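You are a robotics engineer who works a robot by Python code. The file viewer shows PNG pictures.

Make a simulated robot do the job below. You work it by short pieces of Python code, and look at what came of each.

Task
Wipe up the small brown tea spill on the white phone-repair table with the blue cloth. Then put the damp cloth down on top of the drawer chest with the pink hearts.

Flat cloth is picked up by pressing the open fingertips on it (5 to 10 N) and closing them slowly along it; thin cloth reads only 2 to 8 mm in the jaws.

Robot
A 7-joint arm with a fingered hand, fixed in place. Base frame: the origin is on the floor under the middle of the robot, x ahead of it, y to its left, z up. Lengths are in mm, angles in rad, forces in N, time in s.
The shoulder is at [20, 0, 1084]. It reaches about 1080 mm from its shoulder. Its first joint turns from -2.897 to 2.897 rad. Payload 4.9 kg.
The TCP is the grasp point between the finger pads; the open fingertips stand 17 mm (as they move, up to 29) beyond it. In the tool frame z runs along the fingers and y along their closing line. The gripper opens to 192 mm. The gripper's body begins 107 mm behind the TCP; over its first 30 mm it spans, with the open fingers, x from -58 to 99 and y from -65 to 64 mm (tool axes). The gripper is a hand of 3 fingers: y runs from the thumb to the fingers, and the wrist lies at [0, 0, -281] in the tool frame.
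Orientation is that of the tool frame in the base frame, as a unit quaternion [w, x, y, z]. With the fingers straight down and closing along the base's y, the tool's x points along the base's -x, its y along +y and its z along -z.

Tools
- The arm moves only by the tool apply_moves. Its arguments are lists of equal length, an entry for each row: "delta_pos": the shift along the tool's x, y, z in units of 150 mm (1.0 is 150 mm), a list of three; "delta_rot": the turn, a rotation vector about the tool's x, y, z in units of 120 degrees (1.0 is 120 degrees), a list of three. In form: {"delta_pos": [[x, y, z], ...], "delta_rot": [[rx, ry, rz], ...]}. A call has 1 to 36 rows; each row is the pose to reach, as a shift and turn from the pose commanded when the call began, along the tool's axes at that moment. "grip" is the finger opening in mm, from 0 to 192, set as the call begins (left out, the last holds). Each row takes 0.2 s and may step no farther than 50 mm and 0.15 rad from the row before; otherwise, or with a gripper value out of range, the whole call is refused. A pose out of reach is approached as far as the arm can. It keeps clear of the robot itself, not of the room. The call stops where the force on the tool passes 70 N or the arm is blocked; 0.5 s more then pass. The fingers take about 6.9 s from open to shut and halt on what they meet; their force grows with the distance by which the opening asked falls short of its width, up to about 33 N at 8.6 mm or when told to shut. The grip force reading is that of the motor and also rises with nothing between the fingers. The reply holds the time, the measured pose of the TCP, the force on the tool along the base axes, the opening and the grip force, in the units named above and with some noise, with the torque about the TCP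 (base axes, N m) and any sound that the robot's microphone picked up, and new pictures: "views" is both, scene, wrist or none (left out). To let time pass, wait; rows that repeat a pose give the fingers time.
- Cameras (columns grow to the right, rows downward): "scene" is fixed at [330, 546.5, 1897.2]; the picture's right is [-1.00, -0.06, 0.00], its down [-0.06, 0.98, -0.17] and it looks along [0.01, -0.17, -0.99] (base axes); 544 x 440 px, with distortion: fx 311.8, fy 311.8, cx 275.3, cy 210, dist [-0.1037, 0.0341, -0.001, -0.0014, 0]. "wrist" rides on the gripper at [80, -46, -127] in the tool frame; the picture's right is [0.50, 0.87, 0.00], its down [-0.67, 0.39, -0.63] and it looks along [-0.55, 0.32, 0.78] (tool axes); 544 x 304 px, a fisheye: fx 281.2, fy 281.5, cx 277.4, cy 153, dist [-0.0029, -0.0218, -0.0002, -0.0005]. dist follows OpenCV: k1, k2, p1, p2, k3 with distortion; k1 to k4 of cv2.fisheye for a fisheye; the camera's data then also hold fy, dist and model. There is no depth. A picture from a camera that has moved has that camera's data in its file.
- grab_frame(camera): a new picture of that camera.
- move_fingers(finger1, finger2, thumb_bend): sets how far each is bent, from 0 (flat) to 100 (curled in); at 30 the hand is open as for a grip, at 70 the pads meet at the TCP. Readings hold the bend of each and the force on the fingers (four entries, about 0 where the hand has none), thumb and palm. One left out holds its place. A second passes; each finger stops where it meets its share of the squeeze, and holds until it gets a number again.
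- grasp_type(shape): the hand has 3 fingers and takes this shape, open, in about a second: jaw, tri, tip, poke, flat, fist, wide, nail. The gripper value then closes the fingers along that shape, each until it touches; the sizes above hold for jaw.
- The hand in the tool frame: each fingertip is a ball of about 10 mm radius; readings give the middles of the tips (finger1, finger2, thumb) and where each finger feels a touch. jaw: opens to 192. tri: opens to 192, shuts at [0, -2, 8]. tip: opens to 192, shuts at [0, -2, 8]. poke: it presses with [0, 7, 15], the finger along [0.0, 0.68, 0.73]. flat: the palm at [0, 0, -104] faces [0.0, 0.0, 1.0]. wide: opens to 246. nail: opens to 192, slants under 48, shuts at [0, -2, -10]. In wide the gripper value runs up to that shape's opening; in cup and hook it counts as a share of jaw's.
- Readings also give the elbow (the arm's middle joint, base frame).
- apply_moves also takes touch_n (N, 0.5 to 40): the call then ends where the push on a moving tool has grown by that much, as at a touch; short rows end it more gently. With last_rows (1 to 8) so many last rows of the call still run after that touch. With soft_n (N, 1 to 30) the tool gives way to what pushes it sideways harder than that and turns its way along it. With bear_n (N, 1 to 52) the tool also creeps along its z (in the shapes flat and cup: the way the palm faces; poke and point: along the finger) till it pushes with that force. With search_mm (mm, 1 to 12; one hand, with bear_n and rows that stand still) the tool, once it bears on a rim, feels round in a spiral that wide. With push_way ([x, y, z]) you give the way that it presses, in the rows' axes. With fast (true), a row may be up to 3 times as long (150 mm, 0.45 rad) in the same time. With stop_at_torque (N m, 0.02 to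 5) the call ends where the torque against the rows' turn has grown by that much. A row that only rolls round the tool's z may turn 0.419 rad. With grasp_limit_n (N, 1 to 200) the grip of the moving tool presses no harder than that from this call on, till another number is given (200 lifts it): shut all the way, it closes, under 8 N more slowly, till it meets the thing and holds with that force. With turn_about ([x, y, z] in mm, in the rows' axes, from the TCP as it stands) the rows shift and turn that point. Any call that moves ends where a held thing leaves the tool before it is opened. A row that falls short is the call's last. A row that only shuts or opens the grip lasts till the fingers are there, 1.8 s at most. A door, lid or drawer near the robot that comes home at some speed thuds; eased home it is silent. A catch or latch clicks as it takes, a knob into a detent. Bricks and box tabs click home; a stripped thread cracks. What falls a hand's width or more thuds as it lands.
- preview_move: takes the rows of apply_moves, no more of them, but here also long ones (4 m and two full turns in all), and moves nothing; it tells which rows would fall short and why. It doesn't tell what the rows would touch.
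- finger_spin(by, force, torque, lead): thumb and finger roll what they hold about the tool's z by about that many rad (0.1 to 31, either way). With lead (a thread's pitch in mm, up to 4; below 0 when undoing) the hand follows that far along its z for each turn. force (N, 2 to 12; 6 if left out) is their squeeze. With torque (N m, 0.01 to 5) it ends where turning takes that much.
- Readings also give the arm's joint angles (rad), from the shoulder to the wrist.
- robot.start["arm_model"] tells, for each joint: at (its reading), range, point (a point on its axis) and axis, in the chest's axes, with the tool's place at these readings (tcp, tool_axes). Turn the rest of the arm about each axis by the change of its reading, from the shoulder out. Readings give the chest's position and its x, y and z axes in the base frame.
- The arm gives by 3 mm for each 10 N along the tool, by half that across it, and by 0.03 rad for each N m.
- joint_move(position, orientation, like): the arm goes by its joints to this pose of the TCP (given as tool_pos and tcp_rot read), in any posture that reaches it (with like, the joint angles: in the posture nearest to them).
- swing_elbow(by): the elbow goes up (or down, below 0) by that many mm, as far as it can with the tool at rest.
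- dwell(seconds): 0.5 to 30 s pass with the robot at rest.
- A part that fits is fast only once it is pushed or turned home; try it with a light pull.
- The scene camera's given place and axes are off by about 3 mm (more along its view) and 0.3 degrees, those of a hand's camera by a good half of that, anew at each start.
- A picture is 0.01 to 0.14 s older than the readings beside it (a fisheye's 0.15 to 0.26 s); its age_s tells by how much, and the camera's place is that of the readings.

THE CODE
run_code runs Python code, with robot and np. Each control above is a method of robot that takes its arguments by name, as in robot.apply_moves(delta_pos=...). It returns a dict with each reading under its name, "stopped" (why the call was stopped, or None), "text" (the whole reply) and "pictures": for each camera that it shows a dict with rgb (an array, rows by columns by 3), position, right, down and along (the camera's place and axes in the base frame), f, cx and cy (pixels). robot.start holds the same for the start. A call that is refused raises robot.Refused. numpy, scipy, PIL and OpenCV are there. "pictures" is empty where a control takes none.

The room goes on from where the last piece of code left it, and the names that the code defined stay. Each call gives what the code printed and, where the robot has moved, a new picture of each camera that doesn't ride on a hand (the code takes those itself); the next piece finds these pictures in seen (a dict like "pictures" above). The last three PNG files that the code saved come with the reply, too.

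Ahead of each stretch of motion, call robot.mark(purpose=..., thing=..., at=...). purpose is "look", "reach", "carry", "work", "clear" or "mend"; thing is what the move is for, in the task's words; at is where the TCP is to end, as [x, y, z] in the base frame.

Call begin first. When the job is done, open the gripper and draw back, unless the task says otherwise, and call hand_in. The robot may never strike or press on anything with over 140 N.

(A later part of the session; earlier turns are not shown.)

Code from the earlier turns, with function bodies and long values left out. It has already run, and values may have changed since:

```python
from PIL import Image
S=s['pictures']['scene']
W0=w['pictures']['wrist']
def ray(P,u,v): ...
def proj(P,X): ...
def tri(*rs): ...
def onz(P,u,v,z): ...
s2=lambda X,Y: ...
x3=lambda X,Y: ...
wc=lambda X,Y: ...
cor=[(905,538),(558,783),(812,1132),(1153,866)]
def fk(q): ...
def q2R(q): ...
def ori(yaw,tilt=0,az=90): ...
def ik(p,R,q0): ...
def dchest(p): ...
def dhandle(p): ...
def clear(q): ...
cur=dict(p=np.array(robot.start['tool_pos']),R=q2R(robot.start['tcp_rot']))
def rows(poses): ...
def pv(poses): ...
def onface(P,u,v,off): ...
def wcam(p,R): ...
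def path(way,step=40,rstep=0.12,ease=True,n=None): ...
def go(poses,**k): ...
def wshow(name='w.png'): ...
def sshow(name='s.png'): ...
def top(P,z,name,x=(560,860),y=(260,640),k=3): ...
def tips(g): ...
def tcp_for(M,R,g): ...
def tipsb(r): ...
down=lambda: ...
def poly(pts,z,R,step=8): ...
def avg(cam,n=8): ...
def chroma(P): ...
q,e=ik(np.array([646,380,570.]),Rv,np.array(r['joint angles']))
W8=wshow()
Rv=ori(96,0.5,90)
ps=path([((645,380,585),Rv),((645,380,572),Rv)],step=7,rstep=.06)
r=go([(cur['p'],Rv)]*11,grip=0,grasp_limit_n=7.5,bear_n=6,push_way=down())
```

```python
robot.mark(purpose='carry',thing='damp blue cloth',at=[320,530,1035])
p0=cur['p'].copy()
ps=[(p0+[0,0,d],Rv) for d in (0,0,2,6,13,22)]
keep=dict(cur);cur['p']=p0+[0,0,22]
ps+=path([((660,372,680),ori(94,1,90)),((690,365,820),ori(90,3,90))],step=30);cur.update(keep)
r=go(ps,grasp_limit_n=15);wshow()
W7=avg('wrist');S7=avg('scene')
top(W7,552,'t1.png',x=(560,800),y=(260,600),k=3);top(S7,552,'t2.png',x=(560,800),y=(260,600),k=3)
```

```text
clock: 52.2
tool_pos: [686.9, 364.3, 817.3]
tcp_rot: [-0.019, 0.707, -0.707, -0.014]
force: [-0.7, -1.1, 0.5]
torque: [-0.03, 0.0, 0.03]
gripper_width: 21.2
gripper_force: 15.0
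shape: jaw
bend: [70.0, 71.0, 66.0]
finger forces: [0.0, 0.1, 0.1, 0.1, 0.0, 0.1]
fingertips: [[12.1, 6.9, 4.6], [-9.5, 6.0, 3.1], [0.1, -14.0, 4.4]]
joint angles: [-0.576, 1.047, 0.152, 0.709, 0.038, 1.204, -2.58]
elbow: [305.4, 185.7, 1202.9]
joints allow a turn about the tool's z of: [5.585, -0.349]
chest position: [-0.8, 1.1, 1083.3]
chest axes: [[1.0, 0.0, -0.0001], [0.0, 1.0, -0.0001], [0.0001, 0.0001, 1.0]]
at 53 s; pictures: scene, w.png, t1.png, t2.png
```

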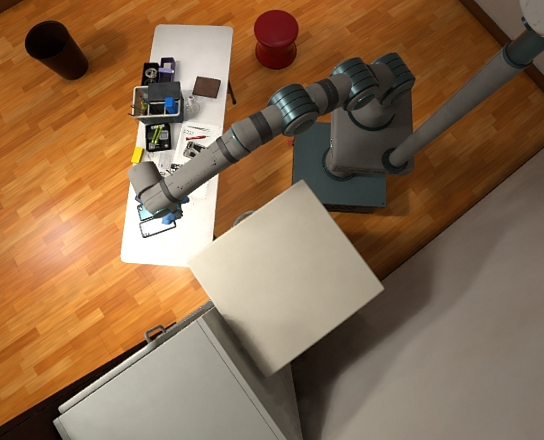

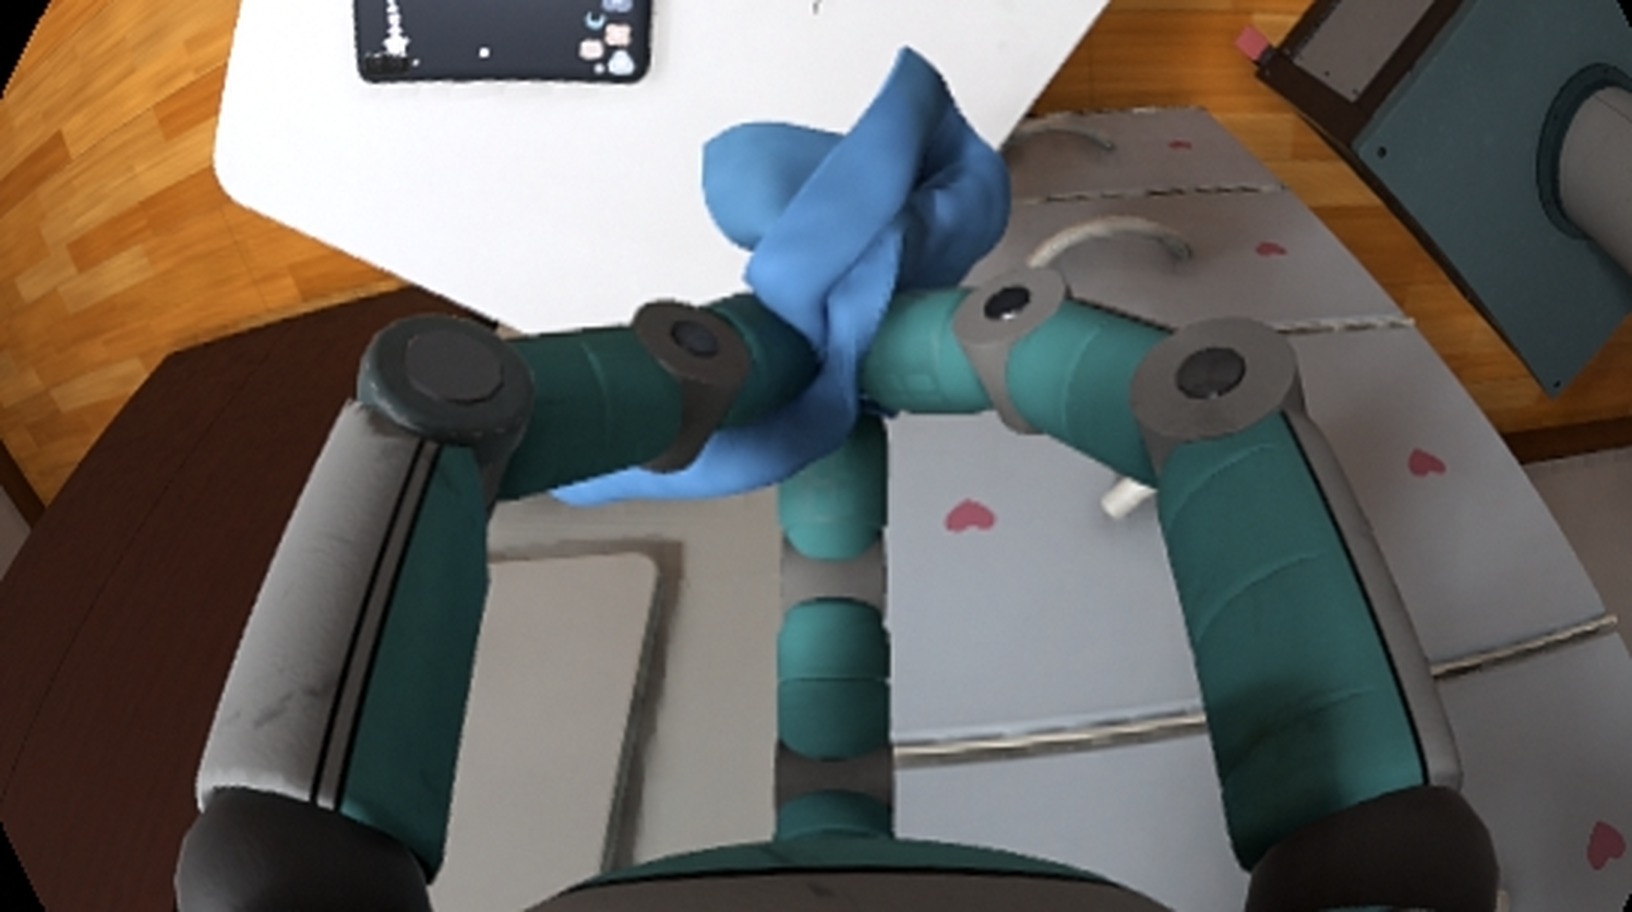

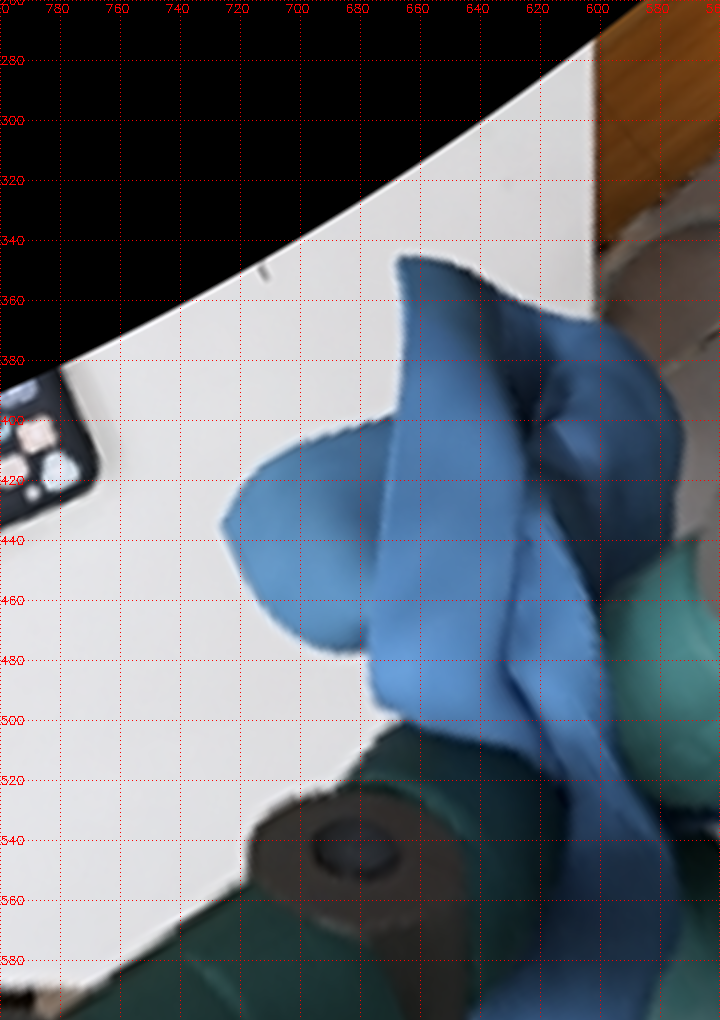

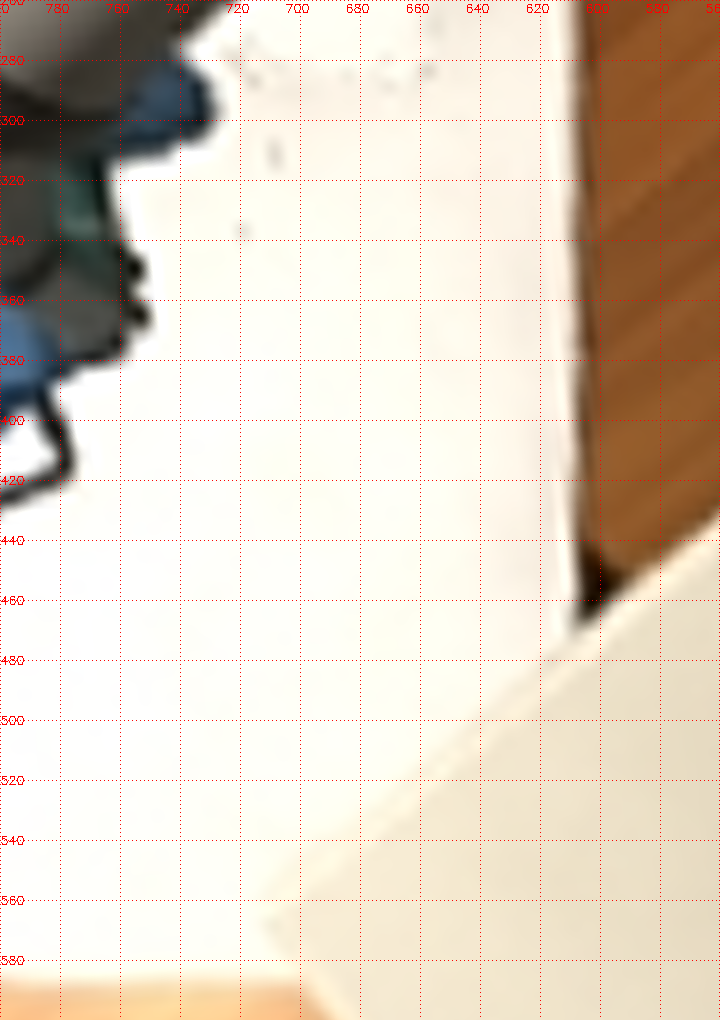

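```python
a=S7['f32'][205:240,188:218];b=S['rgb'][205:240,188:218].astype(float)
im=np.hstack([np.clip((x-190)*3.9,0,255) for x in (b,a)]).astype(np.uint8)
Image.fromarray(im).resize((1200,700),Image.NEAREST).save('d.png')
cur['p']=np.array(r['tool_pos'])
Rc=ori(92,0,90)
psC=path([((665,385,1030),ori(90,2,90)),((570,440,1155),Rc),((420,520,1165),Rc),((322,555,1125),Rc)],step=34)
print(len(psC),robot.preview_move(**rows(psC+[(np.array([320,556,1025.]),Rc)]))['text'])
qq=np.array(r['joint angles'])
for p,R in psC[::3]:
    qq,e=ik(p,R,qq);print(p.round(),np.min(clear(qq)[0],0),round(dchest(p-[0,0,100])))
print('grey top',tri(ray(S,*x3(590,958)),ray(W0,*wc(1160,1185))),[onz(S,*x3(608,948),z) for z in (900,1000,1100)])
```

```text
28 every row is in reach
fingertips at the last pose, as now bent (base frame): [[314.0, 545.0, 1020.0], [314.0, 567.0, 1021.0], [335.0, 558.0, 1019.0]]
[687. 364. 827.] [187 207] 214
[685. 366. 874.] [214 219] 212
[680. 372. 941.] [211 247] 204
[ 667.  383. 1019.] [223 292] 187
[ 628.  408. 1108.] [245 347] 143
[ 558.  447. 1157.] [263 374] 83
[ 476.  493. 1164.] [261 376] 54
[ 404.  527. 1163.] [260 375] 53
[ 352.  546. 1143.] [240 355] 33
[ 322.  555. 1125.] [222 337] 15
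grey top (array([524.2, 717.5, 989.1]), [19.2, 19.2]) [array([547. , 724.8, 900. ]), array([ 525.2,  706.9, 1000. ]), array([ 503.4,  689.1, 1100. ])]
at 53 s; pictures: scene, d.png
```

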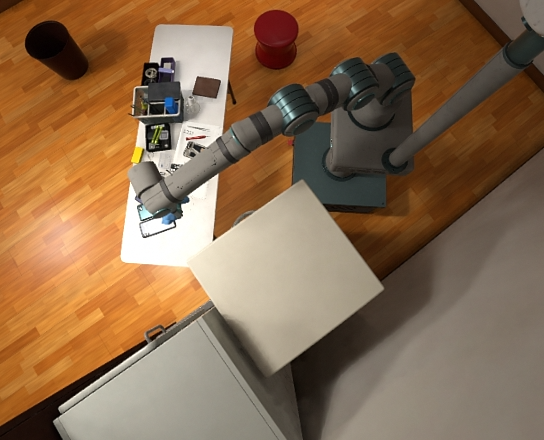

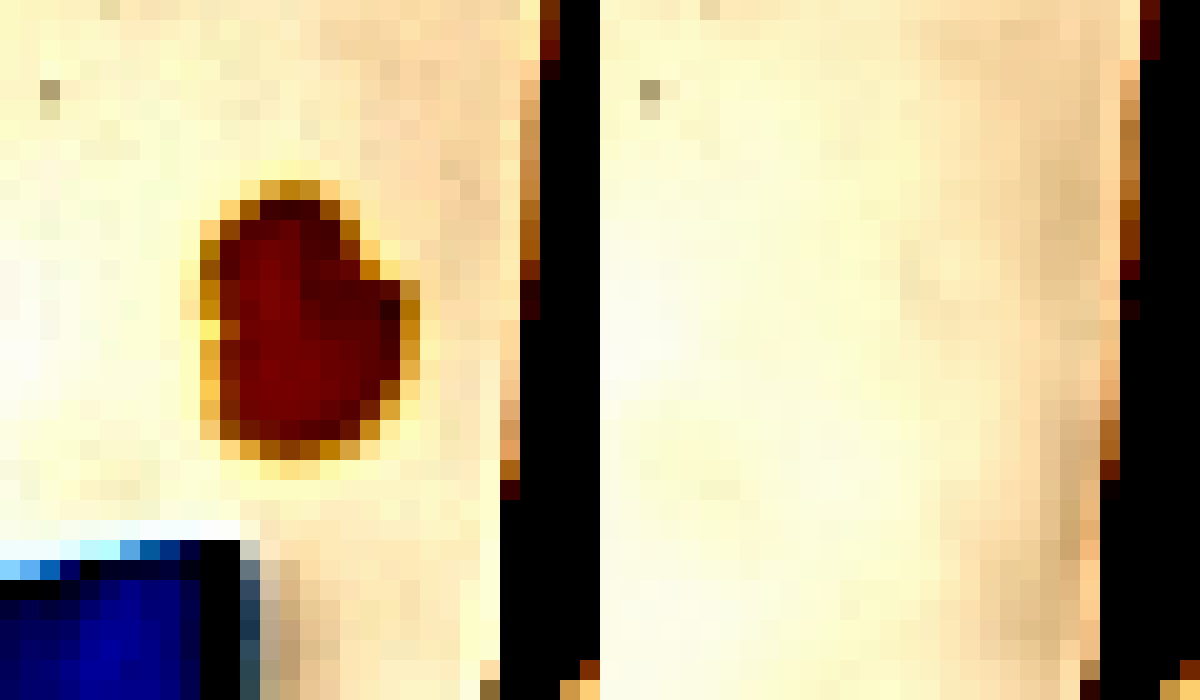

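```python
r=go(psC);W10=wshow();S10=sshow()
```

```text
clock: 58.5
tool_pos: [319.7, 555.9, 1122.3]
tcp_rot: [0.001, 0.718, -0.696, 0.0]
force: [0.2, 0.1, -0.6]
torque: [-0.01, 0.02, -0.01]
gripper_width: 21.2
gripper_force: 14.9
shape: jaw
bend: [70.0, 71.0, 66.0]
finger forces: [0.0, 0.0, 0.0, 0.0, 0.0, 0.0]
fingertips: [[12.1, 6.9, 4.6], [-9.5, 6.0, 3.1], [0.1, -14.0, 4.4]]
joint angles: [-1.185, 0.456, 0.086, 1.07, -0.002, 1.532, -1.99]
elbow: [99.9, 191.7, 1380.9]
joints allow a turn about the tool's z of: [4.887, -0.873]
chest position: [-0.9, 1.1, 1083.3]
chest axes: [[1.0, 0.0, 0.0], [0.0, 1.0, -0.0001], [0.0, 0.0001, 1.0]]
at 59 s; pictures: scene, w.png, s.png
```

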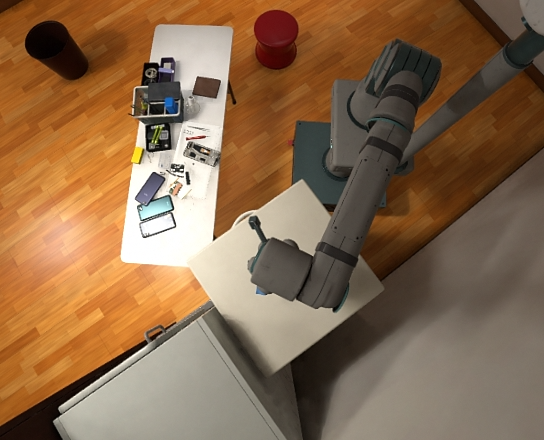

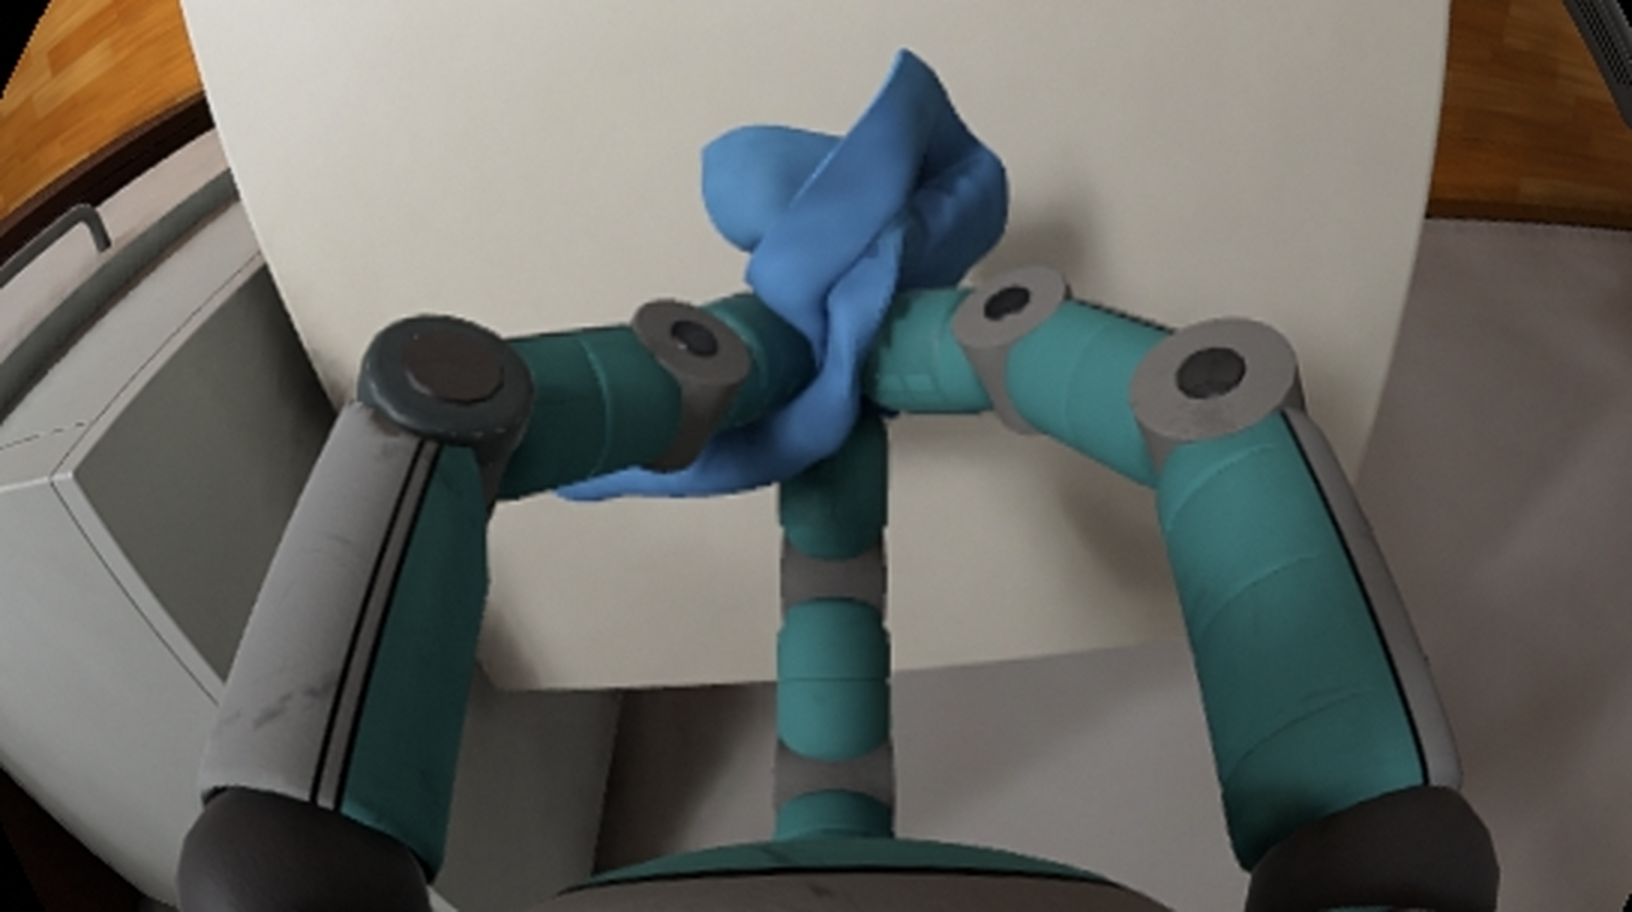

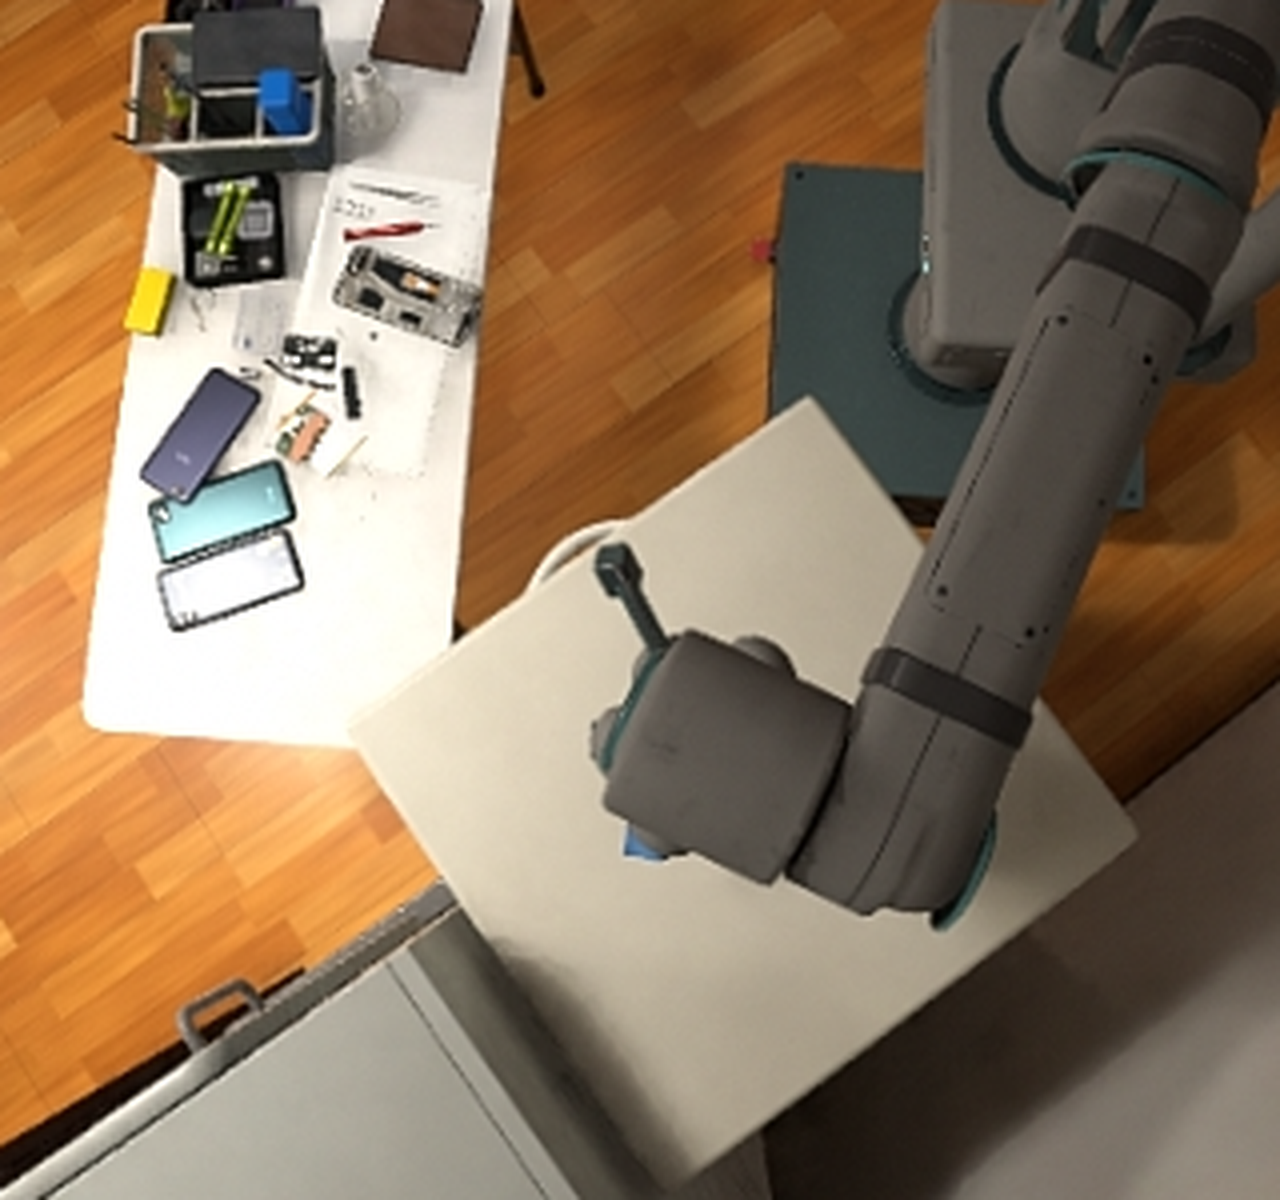

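```python
X,e=tri(ray(S,*x3(812,1132)),ray(W10,*x3(497,688)));print(X,e)
print('grey',tri(ray(S,*x3(590,958)),ray(W10,*x3(52,480))))
zs=[]
for (i,j),p in [((1,2),(200,60)),((1,2),(300,335)),((0,3),(1445,60)),((0,3),(1385,380))]:
    o,a=ray(S,*x3(*cor[i]));_,b=ray(S,*x3(*cor[j]));n=np.cross(a,b);o2,d=ray(W10,*x3(*p));zs.append((o2+d*((o-o2)@n)/(d@n))[2])
print(np.round(zs));zt=float(np.mean(zs))
assert 995<zt<1030
cur['p']=np.array(r['tool_pos'])
robot.mark(purpose='carry',thing='damp blue cloth',at=[316,558,round(zt+20)])
r=go(path([((316,558,zt+42),Rc)],step=20))
p0=cur['p'].copy()
r=go([(p0-[0,0,d],Rc) for d in range(3,37,3)],touch_n=2);W11=wshow()
```

```text
[ 328.8  855.4 1015.4] [4.3, 4.3]
grey (array([ 510.2,  695.6, 1121.4]), [2.9, 2.9])
[1006. 1014. 1026. 1024.]
clock: 60.3
tool_pos: [318.2, 558.5, 1061.2]
tcp_rot: [0.001, 0.718, -0.696, 0.0]
force: [0.2, 1.1, 0.6]
torque: [0.01, 0.03, 0.02]
gripper_width: 21.2
gripper_force: 15.7
shape: jaw
bend: [70.0, 71.0, 66.0]
finger forces: [0.1, 0.1, 0.1, 0.0, 0.0, 0.0]
fingertips: [[12.1, 6.9, 4.6], [-9.5, 6.0, 3.1], [0.1, -14.0, 4.4]]
joint angles: [-1.189, 0.433, 0.15, 1.162, -0.002, 1.398, -1.984]
elbow: [100.0, 194.7, 1376.8]
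joints allow a turn about the tool's z of: [4.887, -0.873]
chest position: [-0.9, 1.1, 1083.3]
chest axes: [[1.0, 0.0, 0.0], [0.0, 1.0, -0.0001], [0.0, 0.0001, 1.0]]
clock: 63.4
tool_pos: [319.7, 558.6, 1029.6]
tcp_rot: [0.001, 0.718, -0.696, 0.0]
force: [-0.8, -0.5, 1.8]
torque: [-0.01, -0.02, -0.01]
gripper_width: 21.4
gripper_force: 15.0
shape: jaw
bend: [70.0, 71.0, 66.0]
finger forces: [0.0, 0.0, 0.0, 0.0, 0.1, 0.0]
fingertips: [[12.1, 6.9, 4.6], [-9.5, 6.0, 3.1], [-0.1, -13.8, 4.4]]
joint angles: [-1.187, 0.429, 0.182, 1.203, -0.002, 1.33, -1.986]
elbow: [100.2, 196.8, 1373.2]
joints allow a turn about the tool's z of: [4.887, -0.873]
chest position: [-0.9, 1.1, 1083.3]
chest axes: [[1.0, 0.0, 0.0], [0.0, 1.0, -0.0001], [0.0, 0.0001, 1.0]]
stopped in row 12: the force on the tool changed by as much as was asked; the commanded pose now lies on the row's line, as far along as the tool got
at 63 s; pictures: scene, w.png
```

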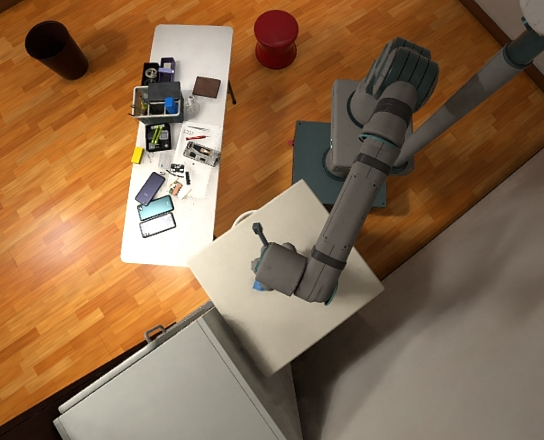

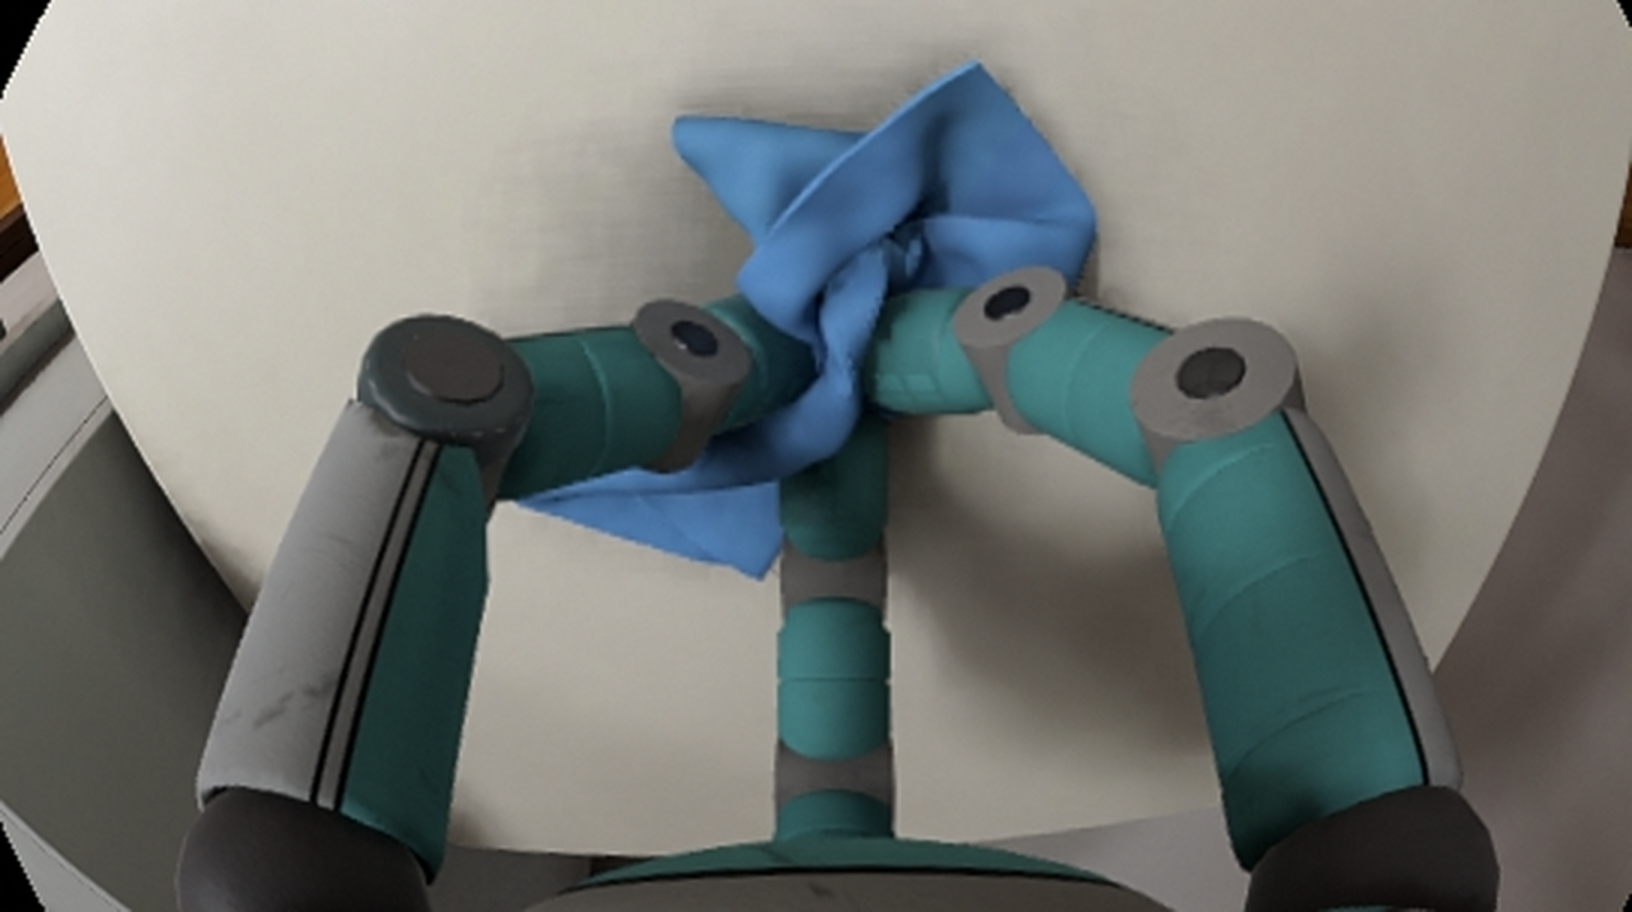

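```python
robot.mark(purpose='clear',thing='damp blue cloth',at=[400,380,1200])
p0=cur['p'].copy()
r=go([(p0+[0,0,d],Rc) for d in (3,5,6,7,8,9,10,12,15,20,28,40,55,72,88)],grip=100,grasp_limit_n=200);W12=wshow()
```

```text
clock: 66.7
tool_pos: [320.0, 557.5, 1117.2]
tcp_rot: [0.0, 0.718, -0.696, 0.0]
force: [-0.7, 0.4, -1.2]
torque: [-0.03, 0.0, 0.0]
gripper_width: 100.3
gripper_force: 0.1
shape: jaw
bend: [49.0, 49.0, 49.0]
finger forces: [0.0, 0.1, 0.0, 0.0, 0.1, 0.0]
fingertips: [[52.4, 30.8, 7.5], [-51.8, 30.0, 8.1], [0.1, -59.7, 8.5]]
joint angles: [-1.189, 0.452, 0.096, 1.07, -0.002, 1.524, -1.986]
elbow: [96.5, 190.9, 1380.8]
joints allow a turn about the tool's z of: [4.887, -0.873]
chest position: [-0.9, 1.1, 1083.3]
chest axes: [[1.0, 0.0, 0.0], [0.0, 1.0, -0.0001], [0.0, 0.0001, 1.0]]
at 67 s; pictures: scene, w.png
```

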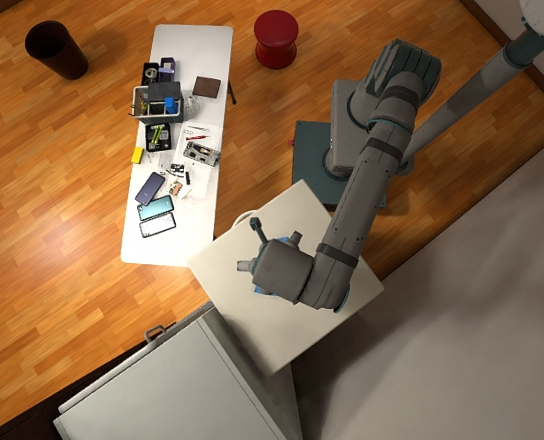

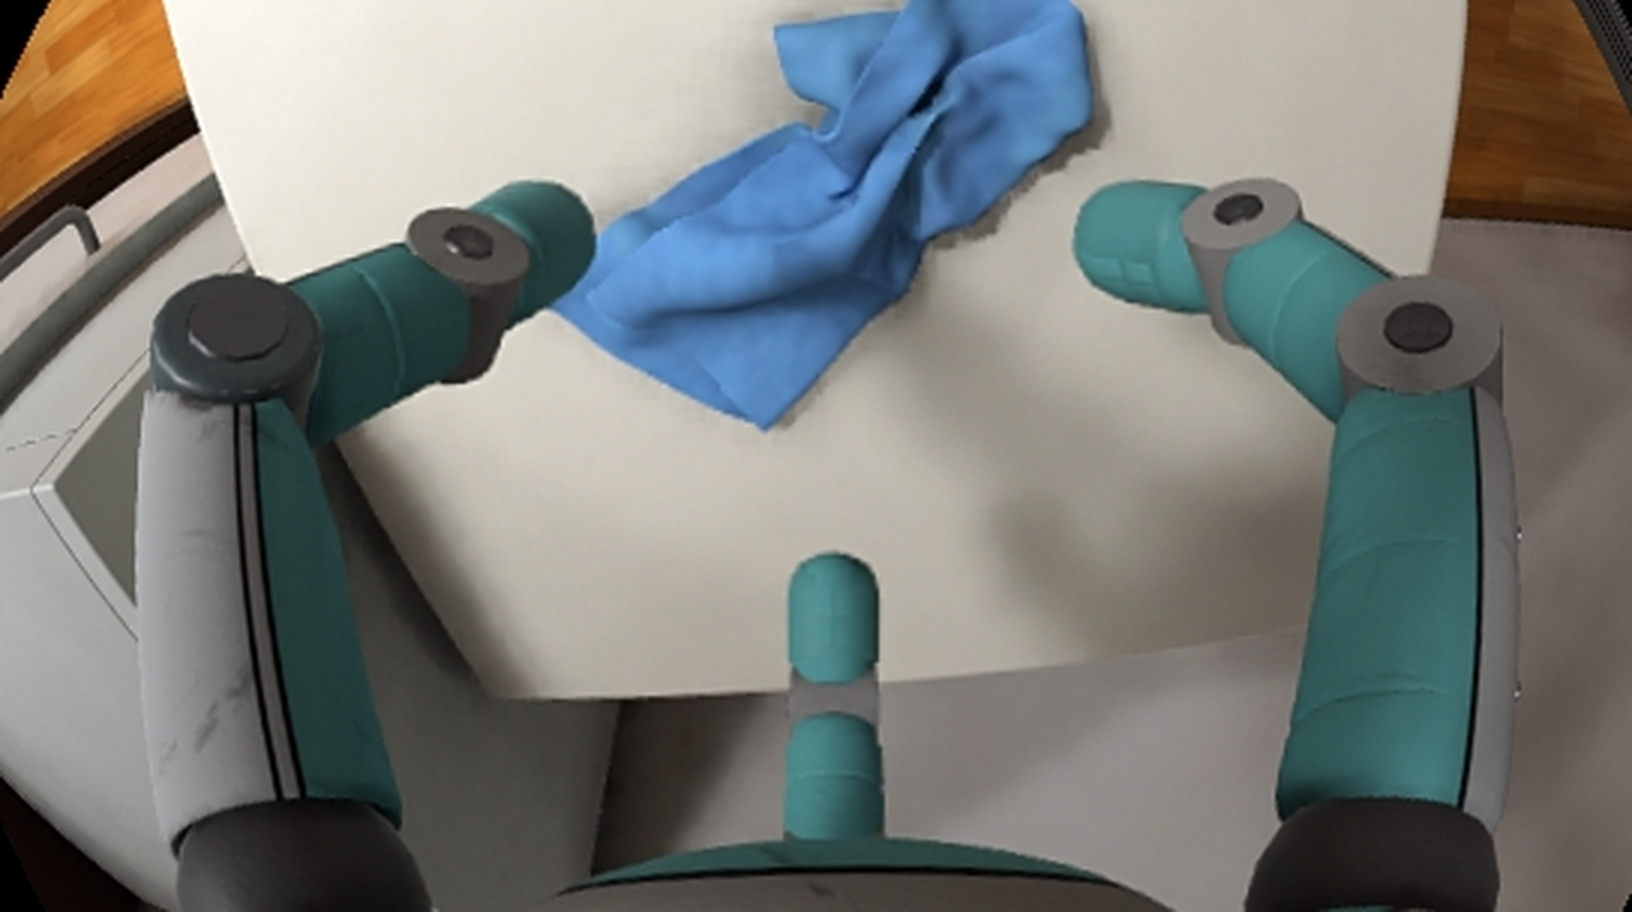

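```python
robot.mark(purpose='clear',thing='damp blue cloth',at=[400,380,1180])
r=go(path([((400,380,1180),ori(75,0,90))],step=36),grip=140);W13=wshow();S13=sshow()
```

```text
clock: 68.6
tool_pos: [398.5, 377.8, 1179.9]
tcp_rot: [0.003, -0.606, 0.795, -0.001]
force: [-0.1, 0.3, 0.4]
torque: [-0.01, -0.01, 0.0]
gripper_width: 137.7
gripper_force: 0.0
shape: jaw
bend: [41.0, 41.0, 42.0]
finger forces: [0.0, 0.1, 0.0, 0.0, 0.1, 0.0]
fingertips: [[69.5, 40.0, 8.3], [-68.8, 40.3, 7.3], [-0.3, -79.1, 8.1]]
joint angles: [-0.915, 0.129, 0.12, 1.335, -0.003, 1.552, -1.96]
elbow: [84.5, 84.9, 1429.6]
joints allow a turn about the tool's z of: [4.887, -1.047]
chest position: [-0.9, 1.1, 1083.3]
chest axes: [[1.0, 0.0, 0.0], [0.0, 1.0, -0.0001], [0.0, 0.0001, 1.0]]
at 69 s; pictures: scene, w.png, s.png
```

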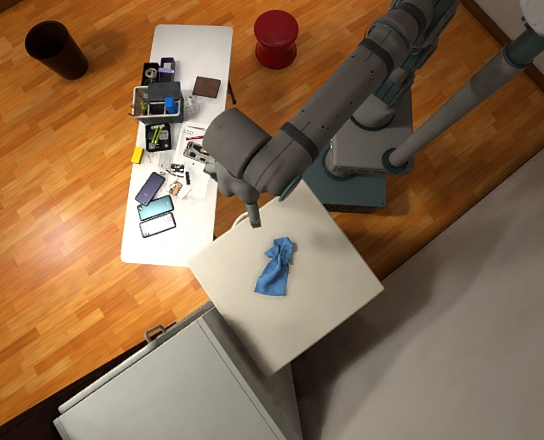

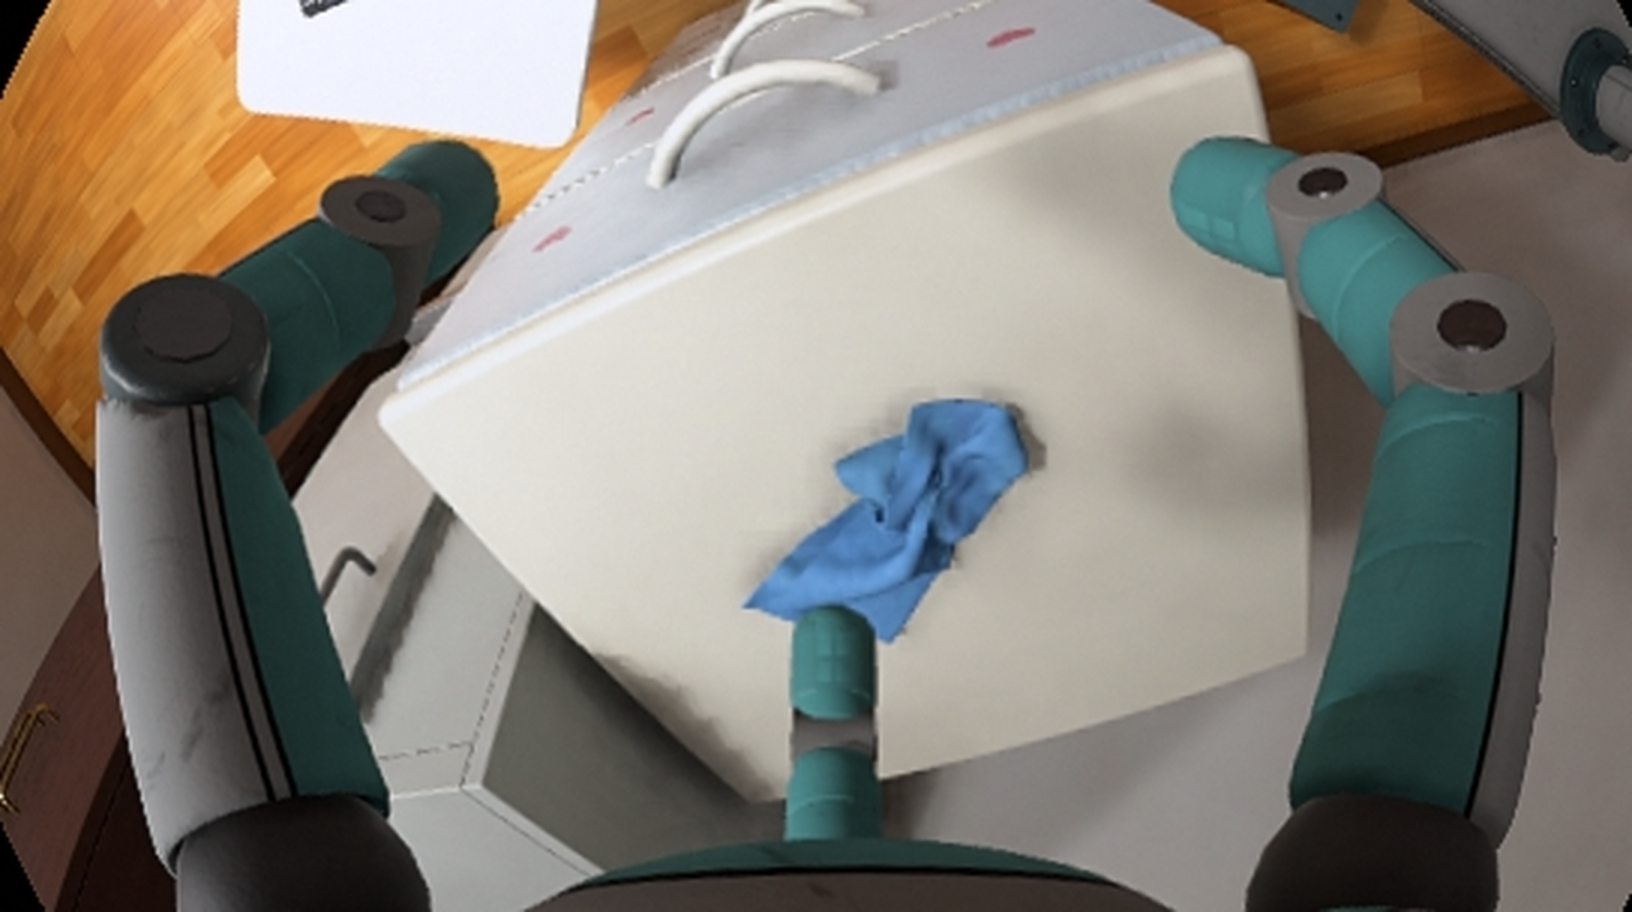

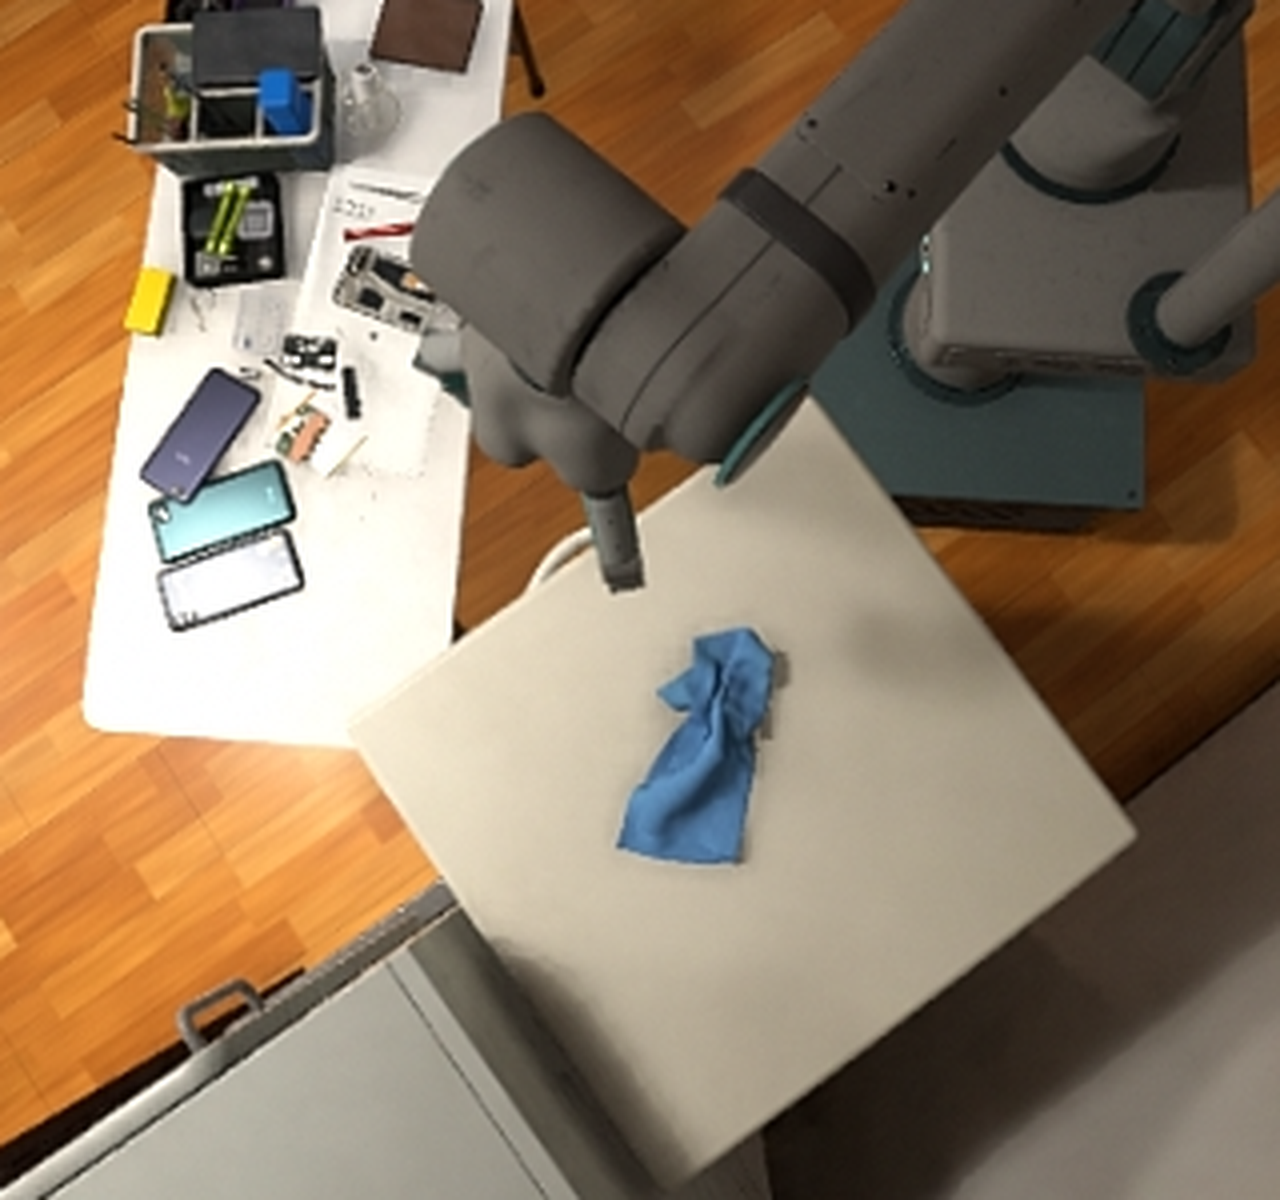

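Request:
hand_in()

```text
Handed in.
```

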